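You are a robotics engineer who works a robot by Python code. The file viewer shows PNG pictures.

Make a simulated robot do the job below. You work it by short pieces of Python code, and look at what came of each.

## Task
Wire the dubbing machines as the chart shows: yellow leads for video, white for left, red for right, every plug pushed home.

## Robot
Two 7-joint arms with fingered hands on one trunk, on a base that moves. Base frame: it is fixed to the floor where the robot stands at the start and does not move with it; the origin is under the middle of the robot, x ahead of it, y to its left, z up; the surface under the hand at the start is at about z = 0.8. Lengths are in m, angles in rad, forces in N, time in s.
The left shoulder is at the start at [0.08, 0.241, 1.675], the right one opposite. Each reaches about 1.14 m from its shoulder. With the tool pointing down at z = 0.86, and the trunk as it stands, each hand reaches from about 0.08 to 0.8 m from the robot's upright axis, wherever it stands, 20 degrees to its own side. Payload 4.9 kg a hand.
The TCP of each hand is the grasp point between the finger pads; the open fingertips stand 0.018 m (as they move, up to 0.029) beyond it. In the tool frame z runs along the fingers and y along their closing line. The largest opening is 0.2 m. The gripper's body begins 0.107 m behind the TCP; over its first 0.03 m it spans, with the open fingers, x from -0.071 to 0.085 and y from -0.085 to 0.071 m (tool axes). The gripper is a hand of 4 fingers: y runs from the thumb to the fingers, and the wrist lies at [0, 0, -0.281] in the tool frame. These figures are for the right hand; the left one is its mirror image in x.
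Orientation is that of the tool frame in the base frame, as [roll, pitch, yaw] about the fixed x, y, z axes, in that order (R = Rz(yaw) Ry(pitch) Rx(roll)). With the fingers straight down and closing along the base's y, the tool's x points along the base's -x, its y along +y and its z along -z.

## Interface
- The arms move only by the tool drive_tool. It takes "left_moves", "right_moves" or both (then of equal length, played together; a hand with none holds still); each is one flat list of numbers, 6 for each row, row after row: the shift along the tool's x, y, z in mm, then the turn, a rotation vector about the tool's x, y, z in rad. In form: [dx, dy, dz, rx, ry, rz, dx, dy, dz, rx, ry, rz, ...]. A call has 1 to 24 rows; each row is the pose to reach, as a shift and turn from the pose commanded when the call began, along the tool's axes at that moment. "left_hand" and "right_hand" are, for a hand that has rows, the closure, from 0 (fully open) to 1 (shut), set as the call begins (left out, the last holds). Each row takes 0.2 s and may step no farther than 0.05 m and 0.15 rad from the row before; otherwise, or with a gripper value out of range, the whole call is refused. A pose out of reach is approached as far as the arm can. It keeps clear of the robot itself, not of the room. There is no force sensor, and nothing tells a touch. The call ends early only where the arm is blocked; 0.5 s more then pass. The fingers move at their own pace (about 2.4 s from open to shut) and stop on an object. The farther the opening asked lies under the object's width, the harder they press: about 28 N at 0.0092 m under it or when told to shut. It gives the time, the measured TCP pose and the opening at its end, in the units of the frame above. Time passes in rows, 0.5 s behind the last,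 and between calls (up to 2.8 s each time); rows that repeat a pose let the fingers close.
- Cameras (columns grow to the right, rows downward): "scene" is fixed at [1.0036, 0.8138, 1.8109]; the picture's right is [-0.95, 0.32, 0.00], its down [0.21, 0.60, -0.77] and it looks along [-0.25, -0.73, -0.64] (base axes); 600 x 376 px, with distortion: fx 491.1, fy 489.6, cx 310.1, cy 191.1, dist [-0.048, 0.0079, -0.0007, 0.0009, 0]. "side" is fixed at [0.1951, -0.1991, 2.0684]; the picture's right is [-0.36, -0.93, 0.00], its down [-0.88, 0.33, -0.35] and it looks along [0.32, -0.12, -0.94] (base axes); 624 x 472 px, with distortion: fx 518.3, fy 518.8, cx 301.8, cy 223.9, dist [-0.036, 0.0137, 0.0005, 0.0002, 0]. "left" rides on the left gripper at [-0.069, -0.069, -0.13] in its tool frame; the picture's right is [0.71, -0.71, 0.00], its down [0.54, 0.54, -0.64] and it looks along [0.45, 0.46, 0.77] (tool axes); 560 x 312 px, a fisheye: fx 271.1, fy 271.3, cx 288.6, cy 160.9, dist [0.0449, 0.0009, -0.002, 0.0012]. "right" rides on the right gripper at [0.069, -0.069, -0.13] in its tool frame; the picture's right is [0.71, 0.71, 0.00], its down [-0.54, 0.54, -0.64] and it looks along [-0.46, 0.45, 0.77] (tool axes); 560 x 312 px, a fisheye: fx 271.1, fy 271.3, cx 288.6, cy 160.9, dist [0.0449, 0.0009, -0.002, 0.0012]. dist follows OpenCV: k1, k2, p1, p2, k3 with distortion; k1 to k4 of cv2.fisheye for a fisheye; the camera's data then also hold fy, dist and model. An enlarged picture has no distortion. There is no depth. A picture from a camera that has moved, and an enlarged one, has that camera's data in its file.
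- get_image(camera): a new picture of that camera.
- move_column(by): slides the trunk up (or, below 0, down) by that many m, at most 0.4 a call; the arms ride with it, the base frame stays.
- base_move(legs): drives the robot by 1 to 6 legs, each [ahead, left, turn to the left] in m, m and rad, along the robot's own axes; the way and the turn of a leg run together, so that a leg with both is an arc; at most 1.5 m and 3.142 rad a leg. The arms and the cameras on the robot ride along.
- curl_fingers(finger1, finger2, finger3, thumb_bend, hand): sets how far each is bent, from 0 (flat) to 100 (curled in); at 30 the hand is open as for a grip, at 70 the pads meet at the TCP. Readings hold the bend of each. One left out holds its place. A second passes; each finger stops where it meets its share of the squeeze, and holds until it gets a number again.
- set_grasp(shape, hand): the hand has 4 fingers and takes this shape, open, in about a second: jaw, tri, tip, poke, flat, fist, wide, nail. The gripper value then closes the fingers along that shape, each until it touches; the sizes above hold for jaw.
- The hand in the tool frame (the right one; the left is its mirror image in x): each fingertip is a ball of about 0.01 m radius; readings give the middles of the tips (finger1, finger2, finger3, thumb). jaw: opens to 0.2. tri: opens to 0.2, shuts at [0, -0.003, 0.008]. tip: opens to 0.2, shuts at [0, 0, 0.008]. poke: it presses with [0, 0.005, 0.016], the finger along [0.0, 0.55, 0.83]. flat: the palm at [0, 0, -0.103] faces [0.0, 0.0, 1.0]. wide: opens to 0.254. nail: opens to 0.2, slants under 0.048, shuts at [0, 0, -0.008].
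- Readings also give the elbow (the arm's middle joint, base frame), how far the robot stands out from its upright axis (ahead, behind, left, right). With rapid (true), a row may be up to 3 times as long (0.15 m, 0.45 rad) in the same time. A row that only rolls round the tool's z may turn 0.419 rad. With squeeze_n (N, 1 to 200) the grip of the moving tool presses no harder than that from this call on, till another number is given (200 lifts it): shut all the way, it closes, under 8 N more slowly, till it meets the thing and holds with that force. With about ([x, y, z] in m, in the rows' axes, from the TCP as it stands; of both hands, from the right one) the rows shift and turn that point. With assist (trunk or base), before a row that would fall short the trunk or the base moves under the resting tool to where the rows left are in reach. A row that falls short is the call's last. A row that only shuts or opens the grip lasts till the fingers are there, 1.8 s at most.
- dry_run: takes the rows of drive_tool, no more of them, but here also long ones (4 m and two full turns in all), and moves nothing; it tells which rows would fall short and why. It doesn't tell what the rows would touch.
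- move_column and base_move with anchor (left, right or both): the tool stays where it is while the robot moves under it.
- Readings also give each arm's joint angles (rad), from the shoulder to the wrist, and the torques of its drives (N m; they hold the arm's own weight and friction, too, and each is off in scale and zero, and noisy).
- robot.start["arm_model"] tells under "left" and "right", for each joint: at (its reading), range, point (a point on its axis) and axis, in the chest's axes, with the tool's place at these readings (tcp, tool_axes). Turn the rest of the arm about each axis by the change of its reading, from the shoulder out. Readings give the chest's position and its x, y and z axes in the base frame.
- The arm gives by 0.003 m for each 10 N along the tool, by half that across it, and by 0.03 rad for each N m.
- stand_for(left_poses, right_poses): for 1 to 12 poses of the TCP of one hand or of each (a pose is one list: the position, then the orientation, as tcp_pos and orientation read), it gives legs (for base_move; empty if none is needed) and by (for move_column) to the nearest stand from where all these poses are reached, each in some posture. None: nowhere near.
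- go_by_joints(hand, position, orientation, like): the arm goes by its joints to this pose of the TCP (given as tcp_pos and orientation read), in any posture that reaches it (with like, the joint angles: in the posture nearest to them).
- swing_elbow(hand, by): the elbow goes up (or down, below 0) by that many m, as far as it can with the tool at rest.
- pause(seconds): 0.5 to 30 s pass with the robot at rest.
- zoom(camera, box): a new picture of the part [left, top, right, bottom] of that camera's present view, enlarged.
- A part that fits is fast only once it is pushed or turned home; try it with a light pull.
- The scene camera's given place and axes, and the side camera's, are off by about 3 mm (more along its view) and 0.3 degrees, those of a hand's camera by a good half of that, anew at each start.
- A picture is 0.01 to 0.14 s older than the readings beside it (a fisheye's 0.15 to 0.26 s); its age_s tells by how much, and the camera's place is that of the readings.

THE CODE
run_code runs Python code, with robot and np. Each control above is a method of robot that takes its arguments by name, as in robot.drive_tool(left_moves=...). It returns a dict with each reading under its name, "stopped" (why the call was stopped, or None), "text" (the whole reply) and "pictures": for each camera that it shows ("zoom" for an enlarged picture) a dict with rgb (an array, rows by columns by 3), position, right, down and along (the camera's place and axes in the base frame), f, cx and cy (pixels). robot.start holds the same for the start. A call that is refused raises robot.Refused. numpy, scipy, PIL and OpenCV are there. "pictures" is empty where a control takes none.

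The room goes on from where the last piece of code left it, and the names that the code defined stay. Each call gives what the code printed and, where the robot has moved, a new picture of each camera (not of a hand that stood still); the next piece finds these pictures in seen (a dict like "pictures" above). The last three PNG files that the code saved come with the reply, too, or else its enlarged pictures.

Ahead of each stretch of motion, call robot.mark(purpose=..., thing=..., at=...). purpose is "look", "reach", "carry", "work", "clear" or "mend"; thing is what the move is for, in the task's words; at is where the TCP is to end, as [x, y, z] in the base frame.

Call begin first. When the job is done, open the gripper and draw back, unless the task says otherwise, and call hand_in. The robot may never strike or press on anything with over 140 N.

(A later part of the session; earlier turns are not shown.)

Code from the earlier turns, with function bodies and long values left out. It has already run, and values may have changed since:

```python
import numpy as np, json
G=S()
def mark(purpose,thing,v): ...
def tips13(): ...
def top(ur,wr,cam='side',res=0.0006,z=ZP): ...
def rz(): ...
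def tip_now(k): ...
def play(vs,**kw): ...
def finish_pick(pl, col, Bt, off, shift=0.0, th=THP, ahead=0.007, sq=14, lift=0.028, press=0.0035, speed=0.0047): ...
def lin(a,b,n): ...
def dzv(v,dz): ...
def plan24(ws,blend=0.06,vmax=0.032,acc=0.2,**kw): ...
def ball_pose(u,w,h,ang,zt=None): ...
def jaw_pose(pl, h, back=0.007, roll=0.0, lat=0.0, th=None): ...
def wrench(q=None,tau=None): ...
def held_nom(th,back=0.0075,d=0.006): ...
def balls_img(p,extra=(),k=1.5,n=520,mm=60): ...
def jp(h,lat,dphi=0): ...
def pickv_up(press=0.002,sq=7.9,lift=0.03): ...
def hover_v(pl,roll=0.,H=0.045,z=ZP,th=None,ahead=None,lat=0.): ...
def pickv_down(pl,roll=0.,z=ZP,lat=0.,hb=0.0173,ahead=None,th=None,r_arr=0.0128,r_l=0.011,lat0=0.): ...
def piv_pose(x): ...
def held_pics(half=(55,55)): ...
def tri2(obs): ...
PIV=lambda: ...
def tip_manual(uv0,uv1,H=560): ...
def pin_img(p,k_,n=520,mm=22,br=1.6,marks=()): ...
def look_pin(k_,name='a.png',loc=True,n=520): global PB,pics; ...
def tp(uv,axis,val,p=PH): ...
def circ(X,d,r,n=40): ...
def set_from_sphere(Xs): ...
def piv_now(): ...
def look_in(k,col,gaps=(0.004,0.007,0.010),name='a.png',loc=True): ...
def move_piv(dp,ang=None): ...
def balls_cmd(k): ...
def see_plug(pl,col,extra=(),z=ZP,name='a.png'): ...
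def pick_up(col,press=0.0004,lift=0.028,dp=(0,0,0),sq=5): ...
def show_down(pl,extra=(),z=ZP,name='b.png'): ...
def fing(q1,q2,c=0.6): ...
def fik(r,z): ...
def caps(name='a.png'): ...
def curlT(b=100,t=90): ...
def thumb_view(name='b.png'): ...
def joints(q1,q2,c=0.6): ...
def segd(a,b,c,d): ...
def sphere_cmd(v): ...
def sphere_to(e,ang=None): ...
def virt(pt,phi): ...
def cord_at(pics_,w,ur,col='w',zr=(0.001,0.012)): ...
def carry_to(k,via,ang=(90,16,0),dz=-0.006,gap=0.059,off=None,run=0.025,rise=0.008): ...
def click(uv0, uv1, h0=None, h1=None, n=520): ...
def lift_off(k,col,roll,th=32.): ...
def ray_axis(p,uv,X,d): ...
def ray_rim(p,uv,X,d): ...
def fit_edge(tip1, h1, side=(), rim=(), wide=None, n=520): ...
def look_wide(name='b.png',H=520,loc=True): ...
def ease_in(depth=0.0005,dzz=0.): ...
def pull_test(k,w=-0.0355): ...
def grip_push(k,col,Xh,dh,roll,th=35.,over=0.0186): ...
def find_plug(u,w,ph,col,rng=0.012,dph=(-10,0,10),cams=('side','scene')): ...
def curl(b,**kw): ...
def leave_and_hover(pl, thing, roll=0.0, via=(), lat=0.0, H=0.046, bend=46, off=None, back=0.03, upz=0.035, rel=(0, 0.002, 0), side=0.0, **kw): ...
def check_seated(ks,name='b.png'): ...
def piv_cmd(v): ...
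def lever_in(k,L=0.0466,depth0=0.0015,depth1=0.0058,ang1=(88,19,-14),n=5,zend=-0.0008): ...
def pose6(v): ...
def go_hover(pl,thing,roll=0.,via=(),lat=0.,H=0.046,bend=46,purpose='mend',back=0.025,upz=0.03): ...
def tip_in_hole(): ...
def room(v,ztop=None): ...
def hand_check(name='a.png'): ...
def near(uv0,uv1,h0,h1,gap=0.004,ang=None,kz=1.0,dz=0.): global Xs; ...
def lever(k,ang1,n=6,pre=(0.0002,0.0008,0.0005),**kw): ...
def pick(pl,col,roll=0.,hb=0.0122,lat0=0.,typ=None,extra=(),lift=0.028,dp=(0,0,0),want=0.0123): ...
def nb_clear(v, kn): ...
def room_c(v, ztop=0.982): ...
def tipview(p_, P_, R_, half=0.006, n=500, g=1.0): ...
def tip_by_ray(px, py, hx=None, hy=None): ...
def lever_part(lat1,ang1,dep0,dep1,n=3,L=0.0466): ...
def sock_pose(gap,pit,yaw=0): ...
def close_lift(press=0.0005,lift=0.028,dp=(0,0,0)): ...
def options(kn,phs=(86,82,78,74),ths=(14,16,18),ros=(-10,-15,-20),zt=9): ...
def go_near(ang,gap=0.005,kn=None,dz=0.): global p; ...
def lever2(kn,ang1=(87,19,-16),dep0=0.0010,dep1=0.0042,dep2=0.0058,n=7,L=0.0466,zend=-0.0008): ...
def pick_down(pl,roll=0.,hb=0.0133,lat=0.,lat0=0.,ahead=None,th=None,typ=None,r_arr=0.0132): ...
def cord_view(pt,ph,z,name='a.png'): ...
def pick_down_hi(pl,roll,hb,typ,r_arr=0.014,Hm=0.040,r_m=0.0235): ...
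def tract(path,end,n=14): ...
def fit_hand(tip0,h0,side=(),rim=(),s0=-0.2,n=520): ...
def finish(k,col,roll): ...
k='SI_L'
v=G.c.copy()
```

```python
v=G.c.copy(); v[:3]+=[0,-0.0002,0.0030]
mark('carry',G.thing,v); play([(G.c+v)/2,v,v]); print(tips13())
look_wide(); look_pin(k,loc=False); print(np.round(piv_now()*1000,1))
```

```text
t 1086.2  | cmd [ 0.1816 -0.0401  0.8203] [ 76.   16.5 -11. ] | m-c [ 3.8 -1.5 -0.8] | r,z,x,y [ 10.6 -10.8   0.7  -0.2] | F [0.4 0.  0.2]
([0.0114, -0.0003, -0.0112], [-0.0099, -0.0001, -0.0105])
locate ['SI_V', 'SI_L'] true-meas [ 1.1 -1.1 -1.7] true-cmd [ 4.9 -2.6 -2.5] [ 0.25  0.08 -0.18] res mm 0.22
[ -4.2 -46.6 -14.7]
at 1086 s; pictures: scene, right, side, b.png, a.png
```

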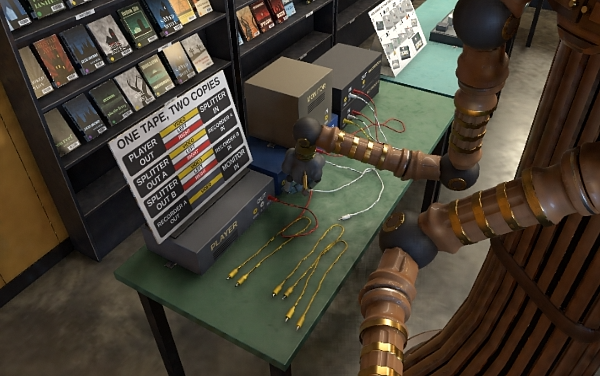

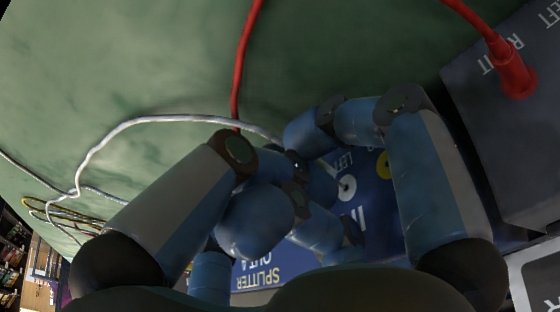

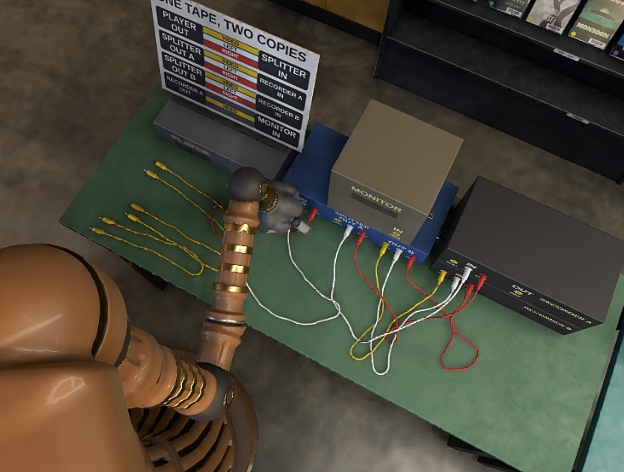

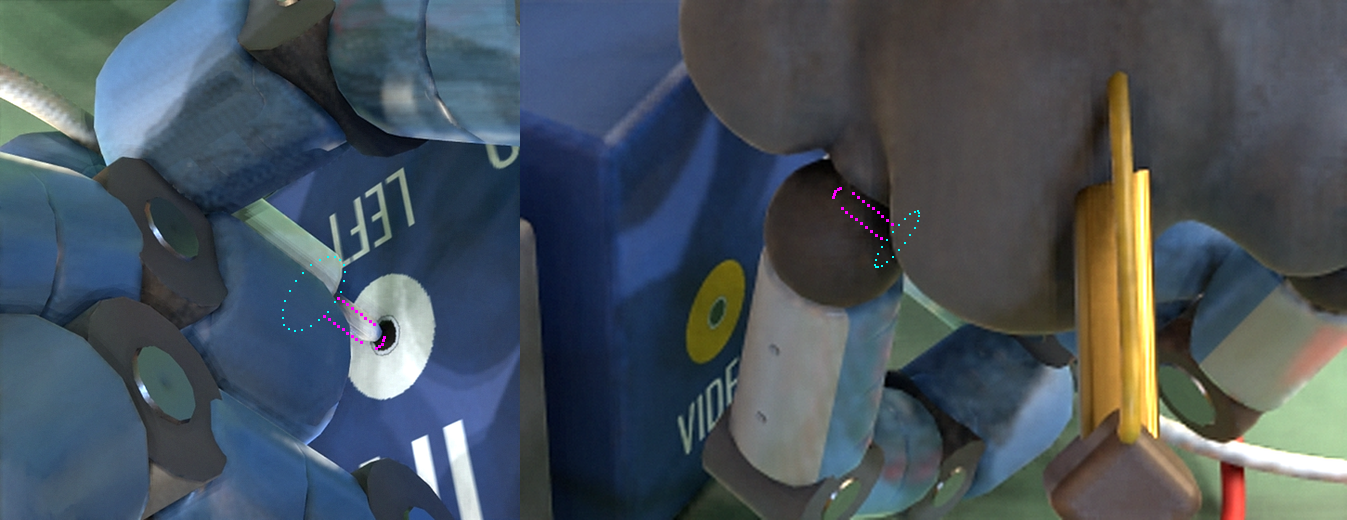

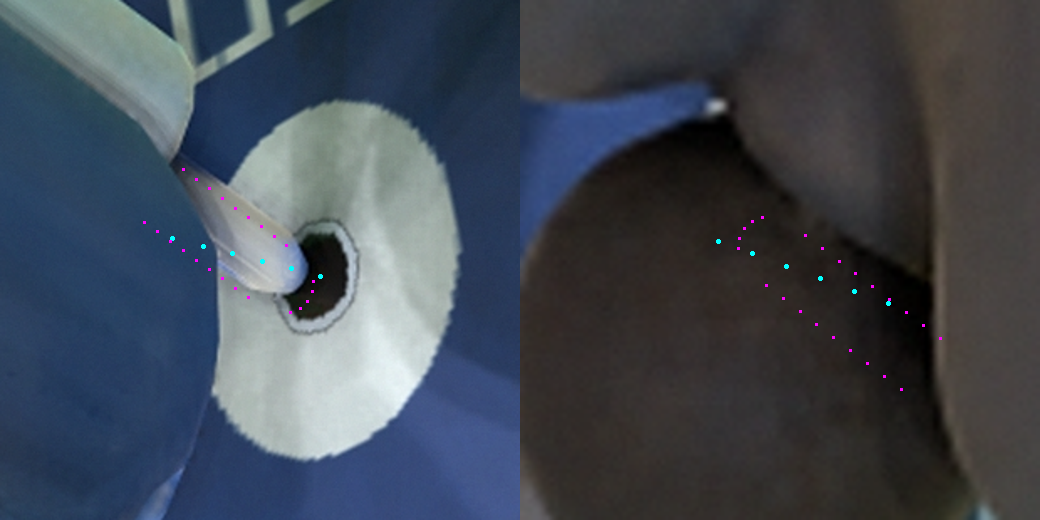

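```python
v=G.c.copy(); v[:3]+=[0,0.0034,0.0002]
mark('carry',G.thing,v); play([(G.c+v)/2,v,v]); print(tips13())
look_pin(k); print(np.round(piv_now()*1000,1))
```

```text
t 1086.9  | cmd [ 0.1816 -0.0367  0.8205] [ 76.   16.5 -11. ] | m-c [ 4.5 -2.5 -1.8] | r,z,x,y [ 10.4 -10.8   0.4  -0.8] | F [ 0.8  2.4 -0.5]
([0.0108, -0.0014, -0.0112], [-0.0099, -0.0001, -0.0105])
locate ['SI_V', 'SI_L'] true-meas [ 0.1 -0.1 -0.3] true-cmd [ 4.7 -2.6 -2.1] [ 0.07 -0.14 -0.23] res mm 0.07
[ -4.3 -43.2 -14.2]
at 1087 s; pictures: scene, side, a.png
```

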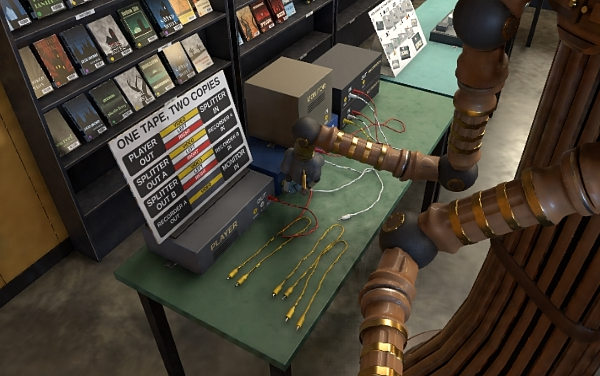

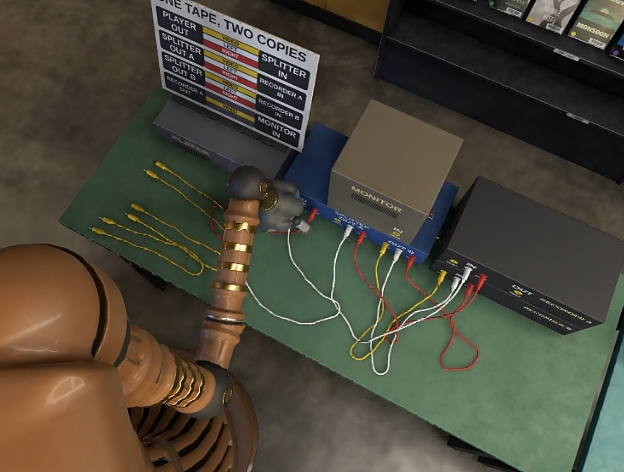

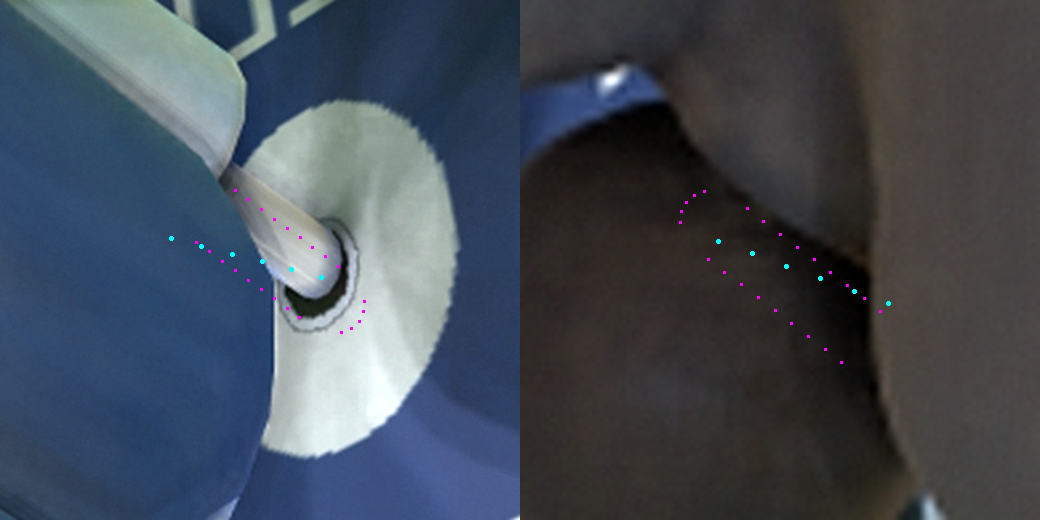

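```python
lever2('SI_R',n=6,dep0=0.0011,dep1=0.0040,dep2=0.0056)
```

```text
pivot [ -4.3 -43.2 -14.2] depth now 0.9
[(18.6, 7.8), (18.9, 8.5), (19.3, 9.2), (19.7, 10.4), (19.6, 11.8), (19.7, 13.5), (19.3, 12.7), (18.9, 11.9)]
t 1089.0  | cmd [ 0.186  -0.0341  0.834 ] [ 87.  19. -16.] | m-c [ 3.1 -2.6 -2.1] | r,z,x,y [10.8 -9.8  0.7 -1. ] | F [0.3 2.  0.1]
([0.0114, -0.0013, -0.0101], [-0.0101, -0.0008, -0.0095])
locate ['SI_V', 'SI_L', 'M_V'] true-meas [ 0.2 -0.1  0.6] true-cmd [ 3.3 -2.7 -1.5] [ 0.1   0.01 -0.02] res mm 0.11
pivot [ -1.3 -41.1  -0.2]
at 1089 s; pictures: scene, right, side, a.png
```

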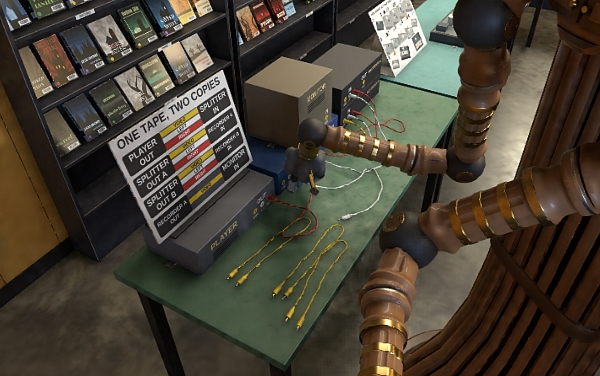

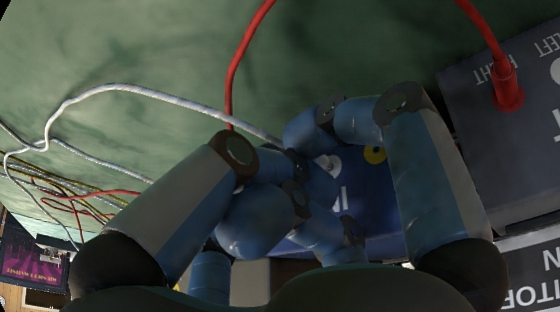

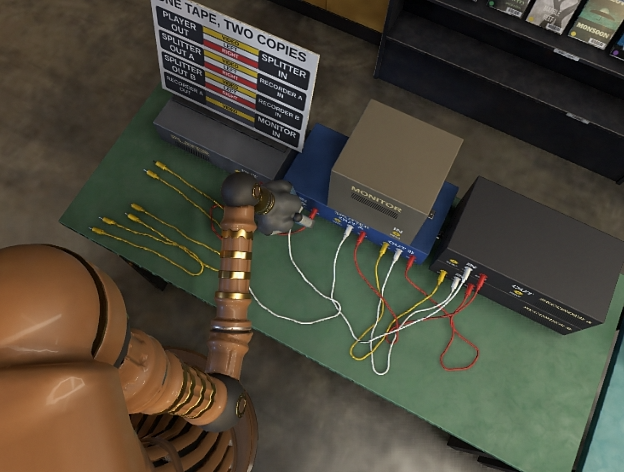

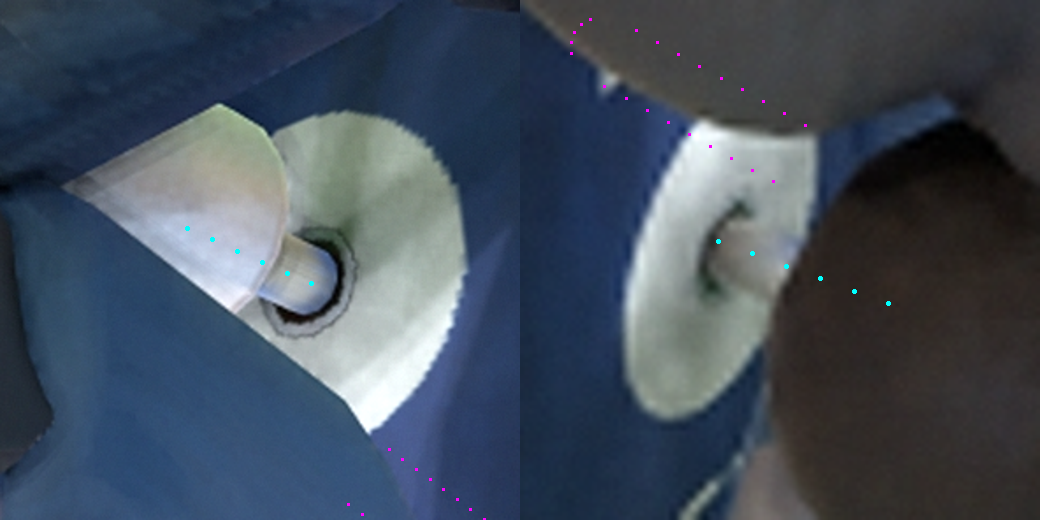

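```python
a=G.c.copy(); a[1]+=0.0006; a[0]+=0.0006; mark('carry',G.thing,a); play([a])
ok=finish(k,'w',-14); print(ok)
```

```text
t 1089.5  | cmd [ 0.1866 -0.0335  0.834 ] [ 87.  19. -16.] | m-c [ 4.3 -2.8 -0.4] | r,z,x,y [11.  -9.8  0.4 -1. ] | F [0.5 3.5 0.1]
t 1091.4  | cmd [ 0.1853 -0.0408  0.8539] [ 90.  32. -14.] | m-c [ 2.2 -1.5 -1.5] | r,z,x,y [  9.3 -10.4   0.4   0. ] | F [ 0.2  0.5 -0.3]
curl 65.5 t 1092.7  | cmd [ 0.1853 -0.0408  0.8539] [ 90.  32. -14.] | m-c [ 2.3 -1.6 -1.5] | r,z,x,y [17.4  4.  -0.7 -0.1] | F [ 0.3  0.2 -0. ]
[[0.0167, -0.0007, 0.0034], [0.0011, -0.0238, -0.071], [-0.0181, 0.0005, 0.0047], [0.0004, 0.0244, -0.0295]]
locate ['P_L'] true-meas [ 0.9  0.2 -0.3] true-cmd [ 3.2 -1.3 -1.7] [ 0.03  0.12 -0.28] res mm 0.05
gap mm 10.6 pitch 6.7 yaw 2.8 score 0.34
relief in tool [  2.7 -10.2  27.3] tips [-0.0007 -0.0476  0.02  ]
grip at [  0.  -43.5  -5.6]
t 1094.4  | cmd [ 0.1859 -0.0389  0.8311] [ 90.  37. -14.] | m-c [ 3.2 -2.6 -1. ] | r,z,x,y [21.8  7.6 -0.   0.6] | F [0.1 0.  0.3]
locate ['P_L', 'SI_L', 'M_V'] true-meas [ 0.1  0.4 -0.5] true-cmd [ 3.3 -2.2 -1.5] [-0.09  0.16 -0.09] res mm 0.07
miss [-0.2  0.9  0.3]
curl 70 t 1095.7  | cmd [ 0.1859 -0.0389  0.8311] [ 90.  37. -14.] | m-c [ 3.1 -3.2 -0.7] | r,z,x,y [11.   9.5  0.3 -0.2] | F [ 0.1  2.5 -0.5]
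curl 100 t 1096.6  | cmd [ 0.1859 -0.0389  0.8311] [ 90.  37. -14.] | m-c [ 3.1 -2.9 -0.8] | r,z,x,y [11.1  8.8 -0.9  0.6] | F [0.1 2.  0.4]
([0.0102, 0.0007, 0.0089], [-0.012, 0.0004, 0.0088])
t 1098.2  | cmd [ 0.1846 -0.0254  0.8399] [ 90.  35. -14.] | m-c [ 3.  -5.9 -1.5] | r,z,x,y [10.8  9.  -1.  -5.2] | F [ 0.1 10.6  1.4]
([0.0098, -0.0056, 0.009], [-0.0117, -0.0049, 0.009])
locate ['P_L', 'SI_L'] true-meas [ 0.1 -0.1 -0.3] true-cmd [ 3.1 -5.9 -1.8] [-0.05 -0.31 -0.19] res mm 0.07
balls [  0.5 -38.4  -0.9]
t 1099.4  | cmd [ 0.183  -0.0135  0.8433] [ 90.  35. -14.] | m-c [ 3.7 -6.7 -2.1] | r,z,x,y [10.4  8.2 -1.1 -8. ] | F [-0.6 17.3  2. ]
([0.0093, -0.0077, 0.0078], [-0.0114, -0.0083, 0.0085])
locate ['P_L', 'SI_L'] true-meas [ 0.2 -1.3  0. ] true-cmd [ 3.9 -8.1 -2. ] [-0.07 -0.59 -0.19] res mm 0.2
balls [  0.  -31.4   1.5]
t 1100.6  | cmd [ 0.186  -0.0317  0.8364] [ 90.  35. -14.] | m-c [ 2.7 -0.2 -1.7] | r,z,x,y [10.6  9.  -0.9  1.6] | F [ 1.5 -2.  -1.1]
([0.0097, 0.0007, 0.0088], [-0.0116, 0.0024, 0.0091])
True
at 1101 s; pictures: scene, right, side, a.png
```

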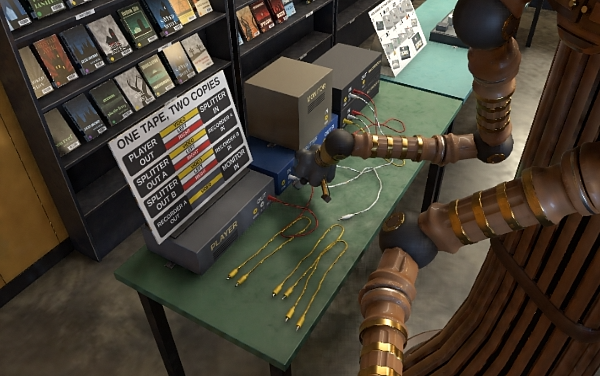

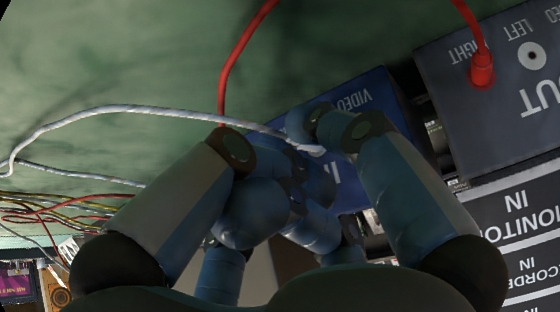

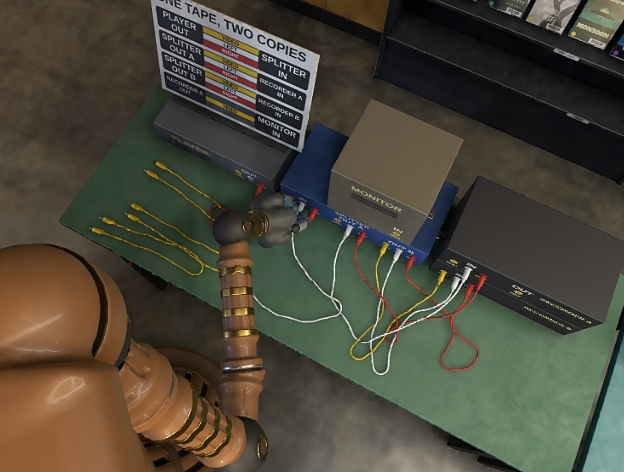

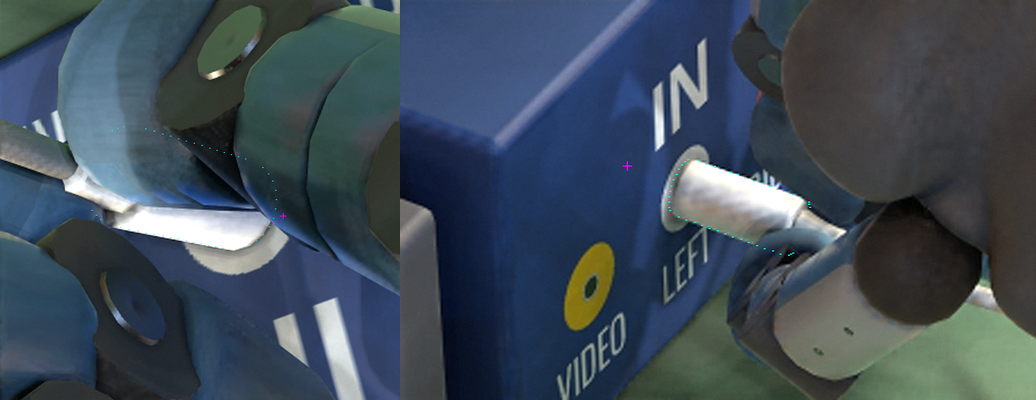

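```python
G.used.add(k)
top((0.0,0.45),(-0.34,-0.1),cam='scene',res=0.0005).save('a.png')
top((-0.30,0.45),(-0.34,0.02),cam='side',res=0.0007).save('b.png')
```

```text
at 1101 s; pictures: a.png, b.png
```

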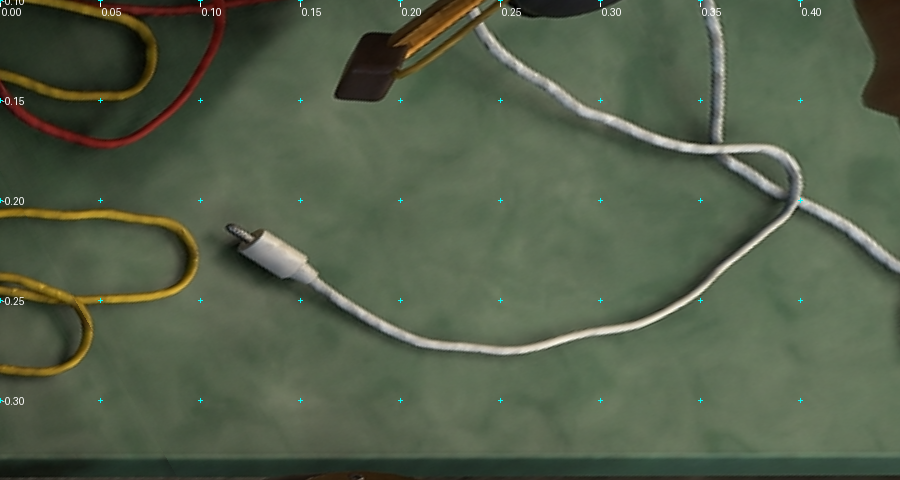

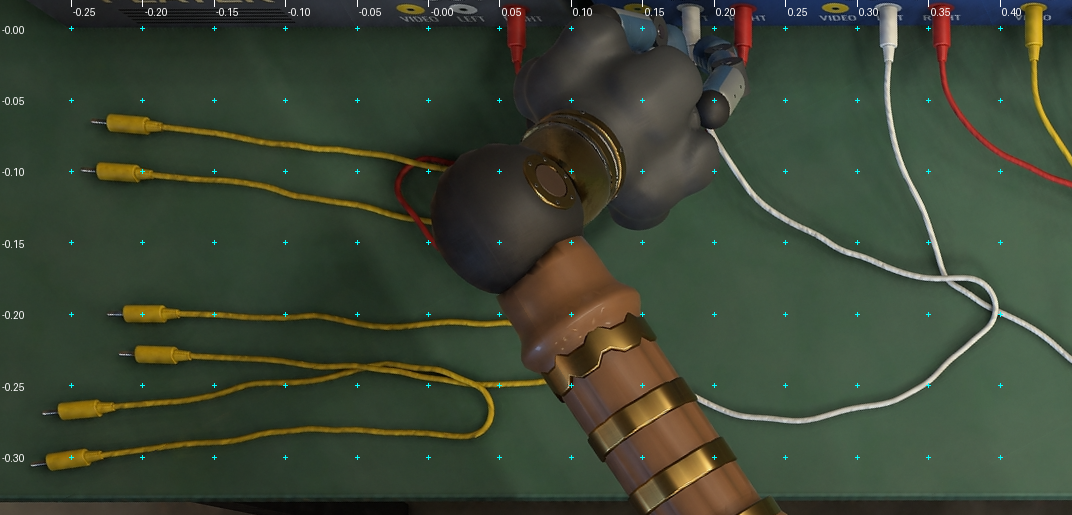

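```python
pl=find_plug(.137,-.226,150,'w',rng=0.004,dph=(-5,5),cams=('scene',))
leave_and_hover(pl,'last white lead, second plug',roll=0,via=[[0.17,-0.16,0.885,118,14,-6]],rel=(0,0.0025,0))
pl=see_plug(pl,'w'); check_seated(['SI_L','SI_R'])
```

```text
[  0.1401  -0.2292 148.3925] 0.26
t 1101.0  | cmd [ 0.186  -0.0292  0.8364] [ 90.  35. -14.] | m-c [ 3.1 -1.4 -1.1] | r,z,x,y [11.   9.4 -1.3  1.2] | F [ 2.   0.6 -0.9]
curl 46 t 1102.3  | cmd [ 0.186  -0.0292  0.8364] [ 90.  35. -14.] | m-c [ 4.5 -0.8 -1.4] | r,z,x,y [16.2  9.2 -0.5  0.8] | F [ 0.2 -0.2  0.7]
t 1103.7  | cmd [ 0.186  -0.0617  0.8714] [ 90.  35. -14.] | m-c [ 3.7 -1.9 -1.8] | r,z,x,y [23.1  8.7 -0.9  0.2] | F [0.1 0.1 0.1]
12 rows
every row is in reach
t 1106.5  | cmd [ 0.1535 -0.2379  0.8371] [148.4   2.    0. ] | m-c [ 2.7 -2.1 -2.9] | r,z,x,y [69.9  8.   0.3  0. ] | F [ 0.2 -0.2  0.3]
[[0.0702, -0.0002, 0.0077], [0.0, -0.0247, -0.0732], [-0.0696, 0.0002, 0.0082], [-0.0004, 0.0224, -0.0233]] [-0.599, -0.887, 0.735, 2.304, 0.546, -1.532, -0.099]
locate ['SI_V'] true-meas [2.2 1.1 1.1] true-cmd [ 5.  -1.  -1.8] [-0.03 -0.15 -0.17] res mm 0.14
hand cam [  0.1364  -0.2253 148.0932] 0.79 vs given [-3.7  3.8 -0.3]
two cams [ 0.1355 -0.2234  0.8029] [148.7   1.2] [(np.float32(0.82), np.float32(0.62)), (np.float32(0.22), np.float32(0.14))]
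at 1107 s; pictures: scene, right, side, a.png, b.png
```

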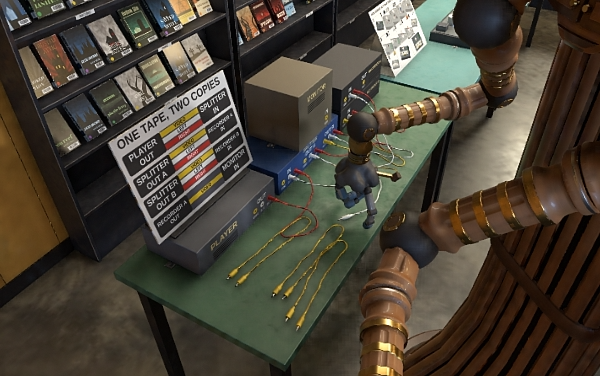

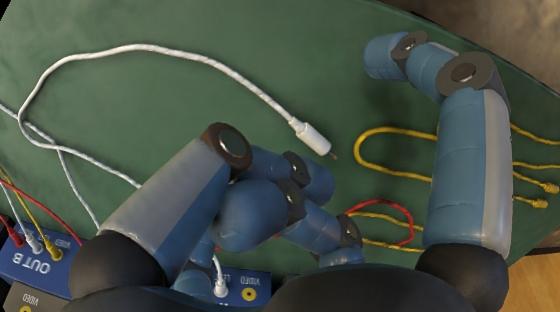

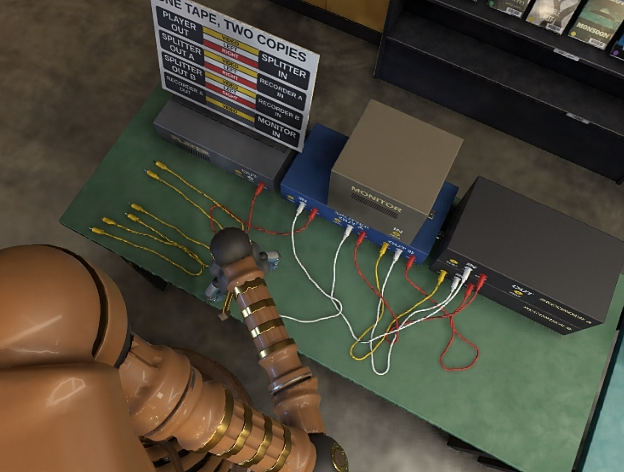

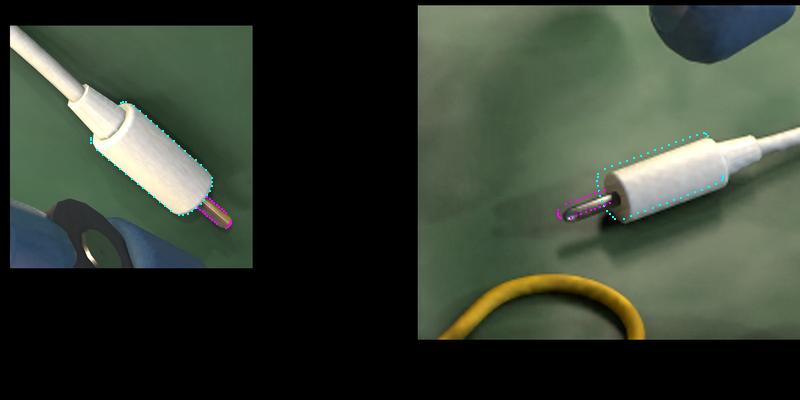

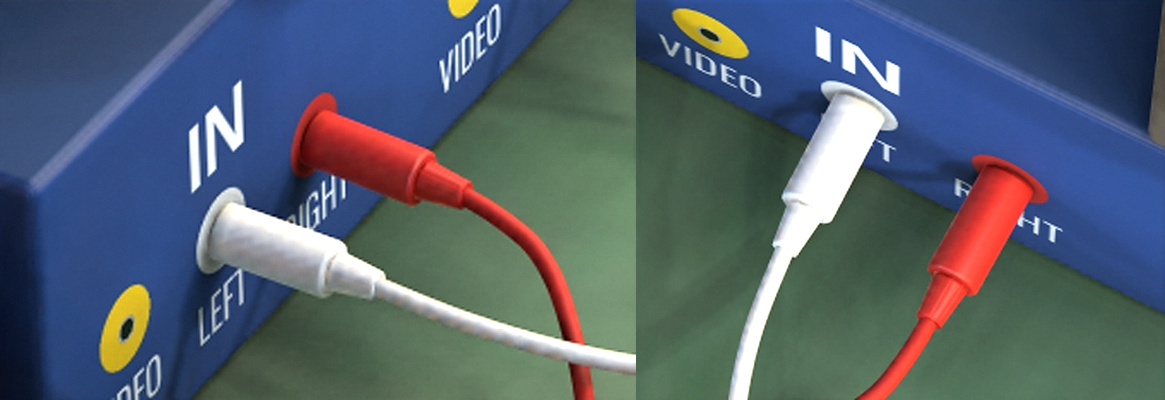

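```python
pl=see_plug(pl,'w'); print(G.m,G.c)
```

```text
locate ['SI_V'] true-meas [2.2 1.1 1.1] true-cmd [ 5.  -1.  -1.8] [-0.03 -0.15 -0.17] res mm 0.14
hand cam [  0.1364  -0.2253 148.1003] 0.79 vs given [ 0. -0.  0.]
two cams [ 0.1354 -0.2232  0.8027] [148.8   1.1] [(np.float32(0.81), np.float32(0.63)), (np.float32(0.22), np.float32(0.19))]
[  0.1563  -0.24     0.8342 148.4893   1.8101  -0.1146] [  0.1535  -0.2379   0.8371 148.3925   2.       0.    ]
at 1107 s; pictures: a.png
```

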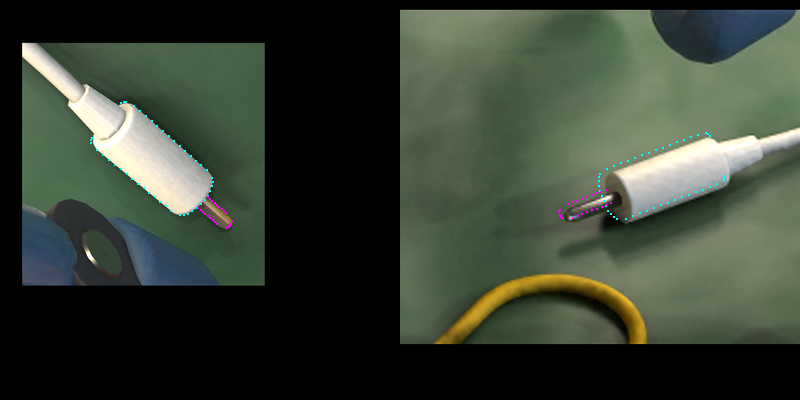

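```python
sh=np.array([-0.0006,-0.0012,0]); pl=pl+sh; G.t[:3]+=sh
k='P_L'; G.ztop=9
if pick(pl,'w',roll=0,typ=[0.0044,-0.002,-0.0014]):
    carry_to(k,[[0.115,-0.20,0.862,135,6,-2],[0.045,-0.145,0.875,108,12,-7],[0.022,-0.112,0.868,90,17,-12]],ang=(82,18,-13),dz=-0.008,gap=0.058,run=0.02,rise=0.018)
    look_wide(); look_pin(k,loc=False); tip_now(k)
else: show_down(pl)
```

```text
t 1107.1  | cmd [ 0.1488 -0.2352  0.836 ] [148.1   2.    0. ] | m-c [ 3.9 -1.4 -2. ] | r,z,x,y [69.9  8.   0.3  0. ] | F [0.2 0.3 0.6]
curl 100 t 1108.4  | cmd [ 0.1488 -0.2352  0.836 ] [148.1   2.    0. ] | m-c [ 4.1 -1.6 -1.8] | r,z,x,y [55.2  7.6  0.2 -0.4] | F [0.3 0.  0.8]
t 1110.3  | cmd [ 0.1488 -0.2352  0.821 ] [148.1   2.    0. ] | m-c [ 5.  -2.9 -1.6] | r,z,x,y [26.  -2.  -0.2 -0.5] | F [0.2 0.2 0.7]
t 1113.6  | cmd [ 0.1488 -0.2352  0.8038] [148.1   2.    0. ] | m-c [ 5.5 -0.9 -1.6] | r,z,x,y [10.1 -9.3 -0.4  0.4] | F [0.4 0.2 0.7]
locate [] true-meas [0. 0. 0.] true-cmd [ 5.5 -0.9 -1.6] [ 0.39 -0.19 -0.  ] res mm None
balls z 11.9 final 13.1 press 0.8 rear face [ 1.6  7.9 -3.2]
t 1114.0  | cmd [ 0.1488 -0.2352  0.8029] [148.1   2.    0. ] | m-c [ 3.4 -1.4  0.3] | r,z,x,y [10.8 -9.7 -0.4 -0.4] | F [-0.1  0.3  0.4]
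curl 100 t 1114.9  | cmd [ 0.1488 -0.2352  0.8029] [148.1   2.    0. ] | m-c [ 3.4 -1.4  0.7] | r,z,x,y [10.1 -9.3 -0.4  0.5] | F [-0.3  0.3 -1.2]
t 1116.4  | cmd [ 0.1488 -0.2352  0.8309] [148.1   2.    0. ] | m-c [ 4.5 -1.2 -1.7] | r,z,x,y [ 9.6 -7.6 -0.6  0.2] | F [ 0.2 -0.3  0.9]
[[0.0091, 0.0, -0.0072], [-0.0002, -0.0199, -0.0728], [-0.0102, 0.0003, -0.0081], [0.0, 0.024, -0.0253]]
15 rows
every row is in reach
t 1119.8  | cmd [ 0.0297 -0.053   0.8289] [ 82.  18. -13.] | m-c [ 2.3 -1.5 -2.4] | r,z,x,y [ 9.6 -7.6 -0.6  0.2] | F [0.1 0.2 0.1]
([0.0091, 0.0, -0.0072], [-0.0102, 0.0003, -0.0081]) [-0.625, -0.145, 0.894, 1.946, -0.269, -1.749, 0.627]
locate ['P_L'] true-meas [ 0.6 -0.3  0.3] true-cmd [ 3.  -1.8 -2. ] [ 0.07  0.2  -0.  ] res mm 0.06
tip-socket mm [  1.9 -12.7   7.7] [86.8 19.7]
at 1120 s; pictures: scene, right, side, b.png, a.png
```

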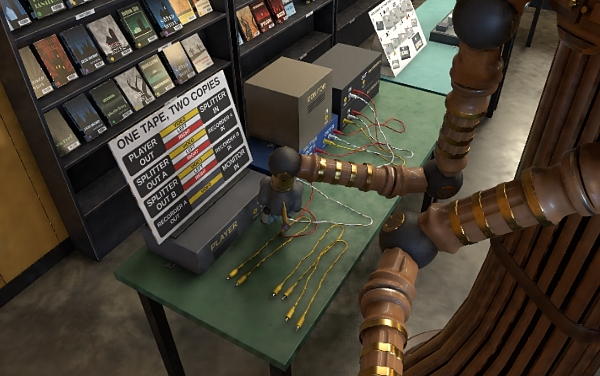

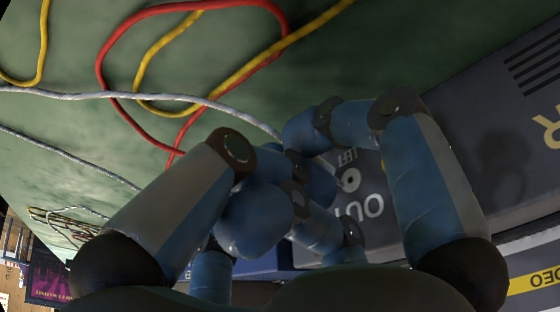

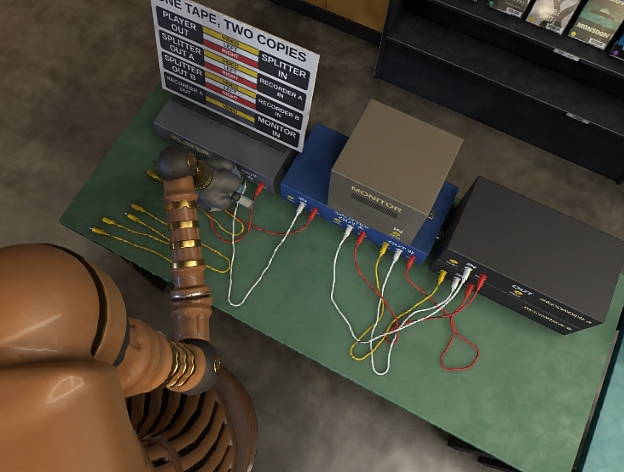

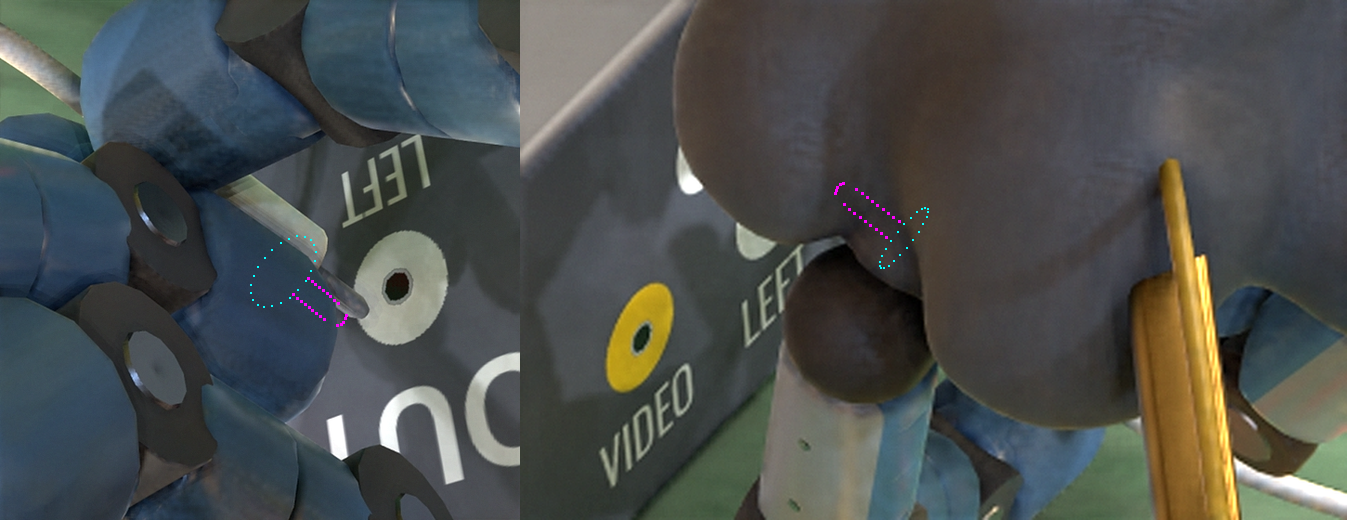

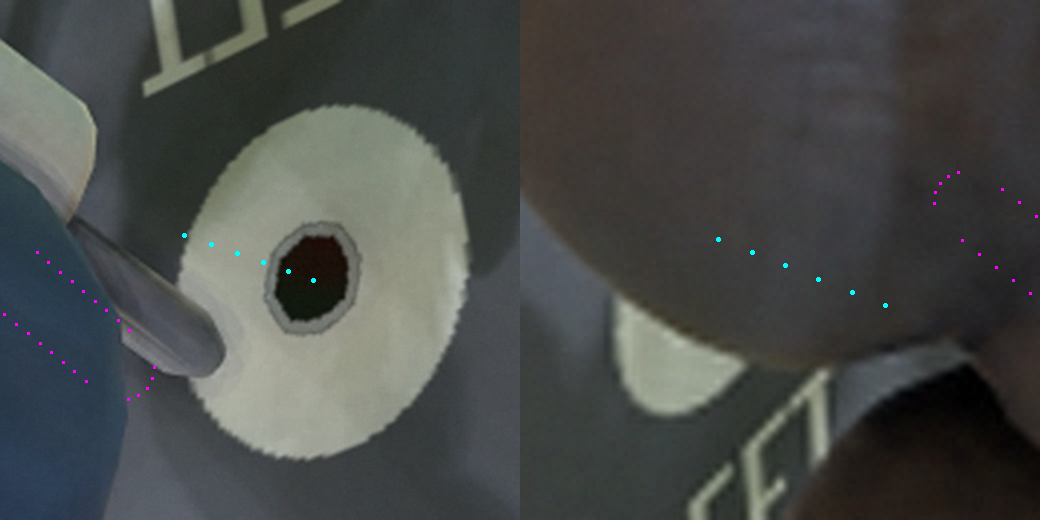

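```python
G.xm=rz()[2]; G.zp=rz()[1]+0.0075
fit_hand((191,345),(313,278),side=[(275,190),(305,214)],rim=[(327,240),(322,259)],s0=0.0)
options('P_R',phs=(84,80,76),ths=(16,18),ros=(-13,))
look_wide(loc=False)
```

```text
fit [-0.4  5.9  5.5  0.1  0.7] res [-0.1 -0.3  0.8  0.4  0.6  0.8] sphere-socket [ -3.2 -15.1   8.2] world [93.5 22. ]
ray [ 0.53  0.76 -0.38] off the ray [ 5.43 -2.79  2.02] along -16.3
84 16 -13 entry 20.7 [94.9 20.1] [23.4 12.7] room [ 2.9 19.1] 6.5
84 18 -13 entry 22.7 [95.5 22. ] [23.  12.1] room [ 6.6 17.2] 10.4
80 16 -13 entry 20.1 [90.9 20.1] [26.2 15.6] room [ 0.8 19.1] 4.8
80 18 -13 entry 22.1 [91.5 22. ] [25.8 15. ] room [ 4.4 17.2] 8.7
76 16 -13 entry 20.3 [86.9 20.1] [29.  18.6] room [-1.7 19.1] 3.0
76 18 -13 entry 22.2 [87.5 22. ] [28.6 18.1] room [ 1.9 17.2] 6.8
at 1120 s; pictures: b.png
```

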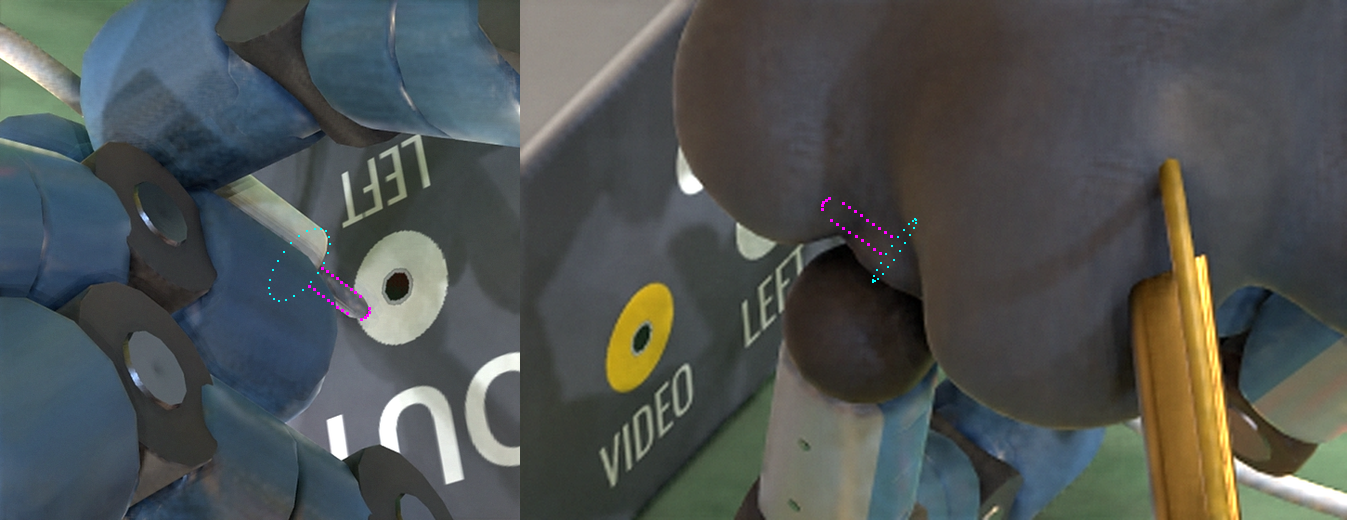

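```python
go_near((79,17,-13),gap=0.005,kn='P_R',dz=0.001)
```

```text
[30.1, 27.3, 24.1, 22.2, 21.5]
room [ 7.5 19.2]
t 1121.3  | cmd [ 0.0305 -0.0432  0.8224] [ 79.  17. -13.] | m-c [ 5.3 -2.5 -1.6] | r,z,x,y [ 9.6 -7.6 -0.6  0.2] | F [ 0.2  0.6 -0.5]
([0.0091, 0.0, -0.0072], [-0.0102, 0.0003, -0.0081])
locate ['P_L'] true-meas [-0.8  0.5 -0.4] true-cmd [ 4.4 -2.  -2. ] [ 0.29  0.16 -0.01] res mm 0.07
tip-socket mm [ 1.3 -3.6  1.6] [90.4 21. ]
at 1121 s; pictures: scene, right, side, b.png, a.png
```

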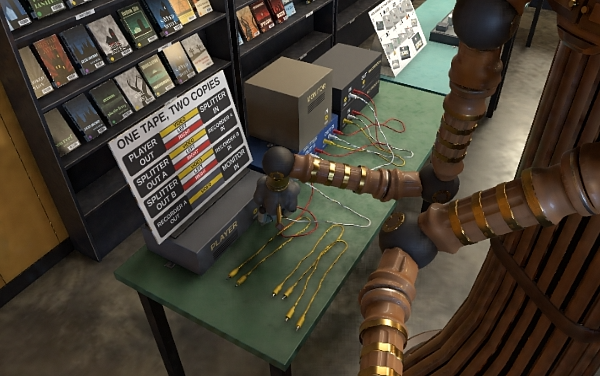

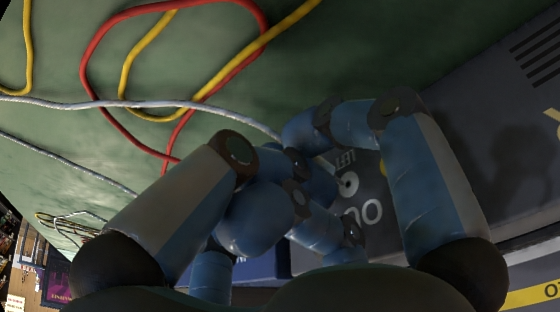

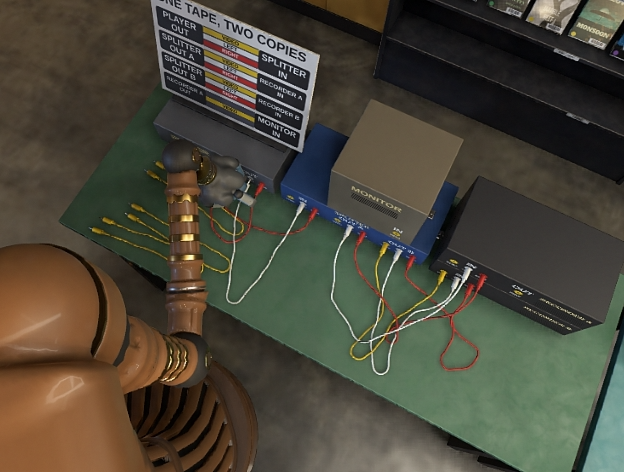

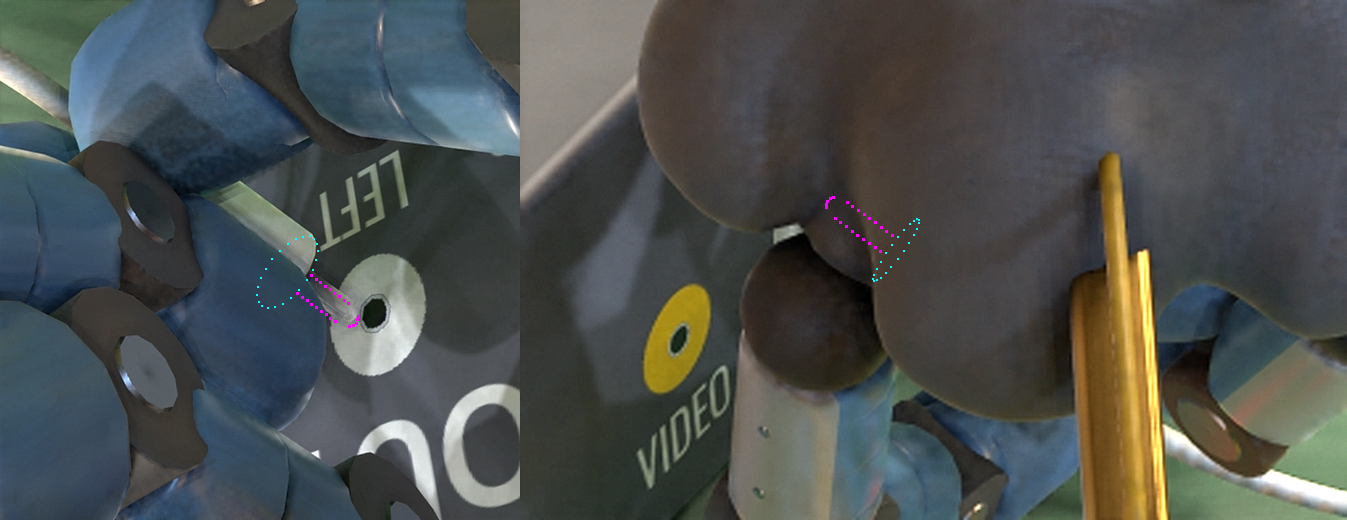

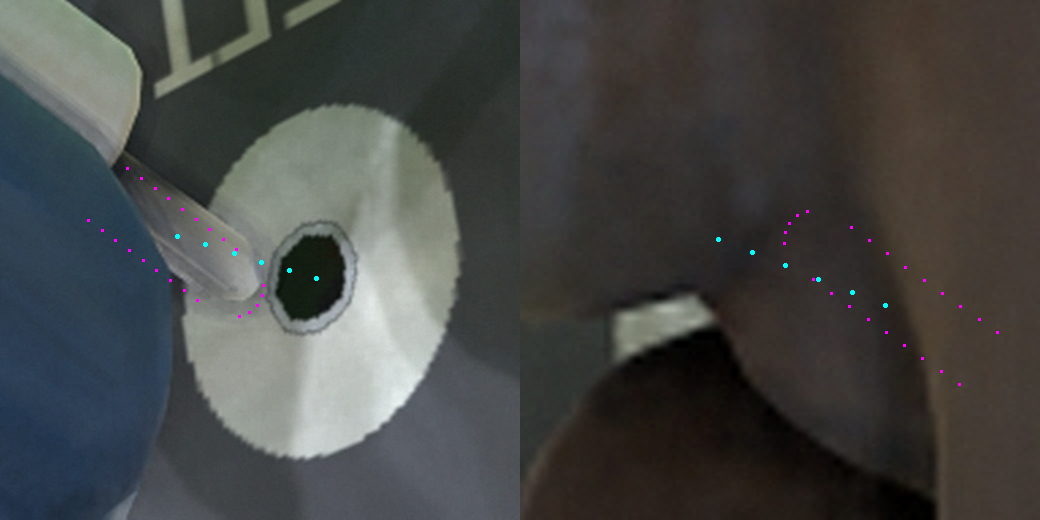

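```python
fit_hand((230,268),(312,278),side=[(262,194),(290,215)],rim=[(317,250),(310,270)],s0=-0.3)
def ease_ray(depth=0.0004,dzz=0.0003):
    e=G.e_s; a=G.c.copy(); a[:3]+=-G.ray*0.0028+[0,0,dzz]-e; b=G.c.copy(); b[:3]+=np.array([0,depth,dzz])-e
    mark('carry',G.thing,b); play([(G.c+a)/2,a,(a+b)/2,b,b]); print(tips13()); look_wide(); look_pin(k,loc=False); print(np.round(piv_now()*1000,1))
ease_ray()
```

```text
fit [-0.5  4.5  5.9  0.2  0.4] res [ 0.  -0.2  0.5  0.4  0.3  0.2] sphere-socket [ 1.1 -4.8  0.1] world [90.5 19.6]
ray [ 0.58  0.72 -0.38] off the ray [ 2.77 -2.75 -0.99] along -2.9
t 1122.5  | cmd [ 0.0294 -0.038   0.8226] [ 79.  17. -13.] | m-c [ 3.4 -1.8 -1.2] | r,z,x,y [ 9.7 -7.4 -0.5 -0.1] | F [ 0.4  1.1 -0.2]
([0.0092, -0.0005, -0.0067], [-0.0102, 0.0003, -0.0081])
locate ['P_V', 'P_L'] true-meas [ 0.3 -0.1 -0.7] true-cmd [ 3.8 -1.9 -1.9] [ 0.29  0.16 -0.01] res mm 0.18
[ -0.2 -42.9 -14.6]
at 1123 s; pictures: scene, right, side, b.png, a.png
```

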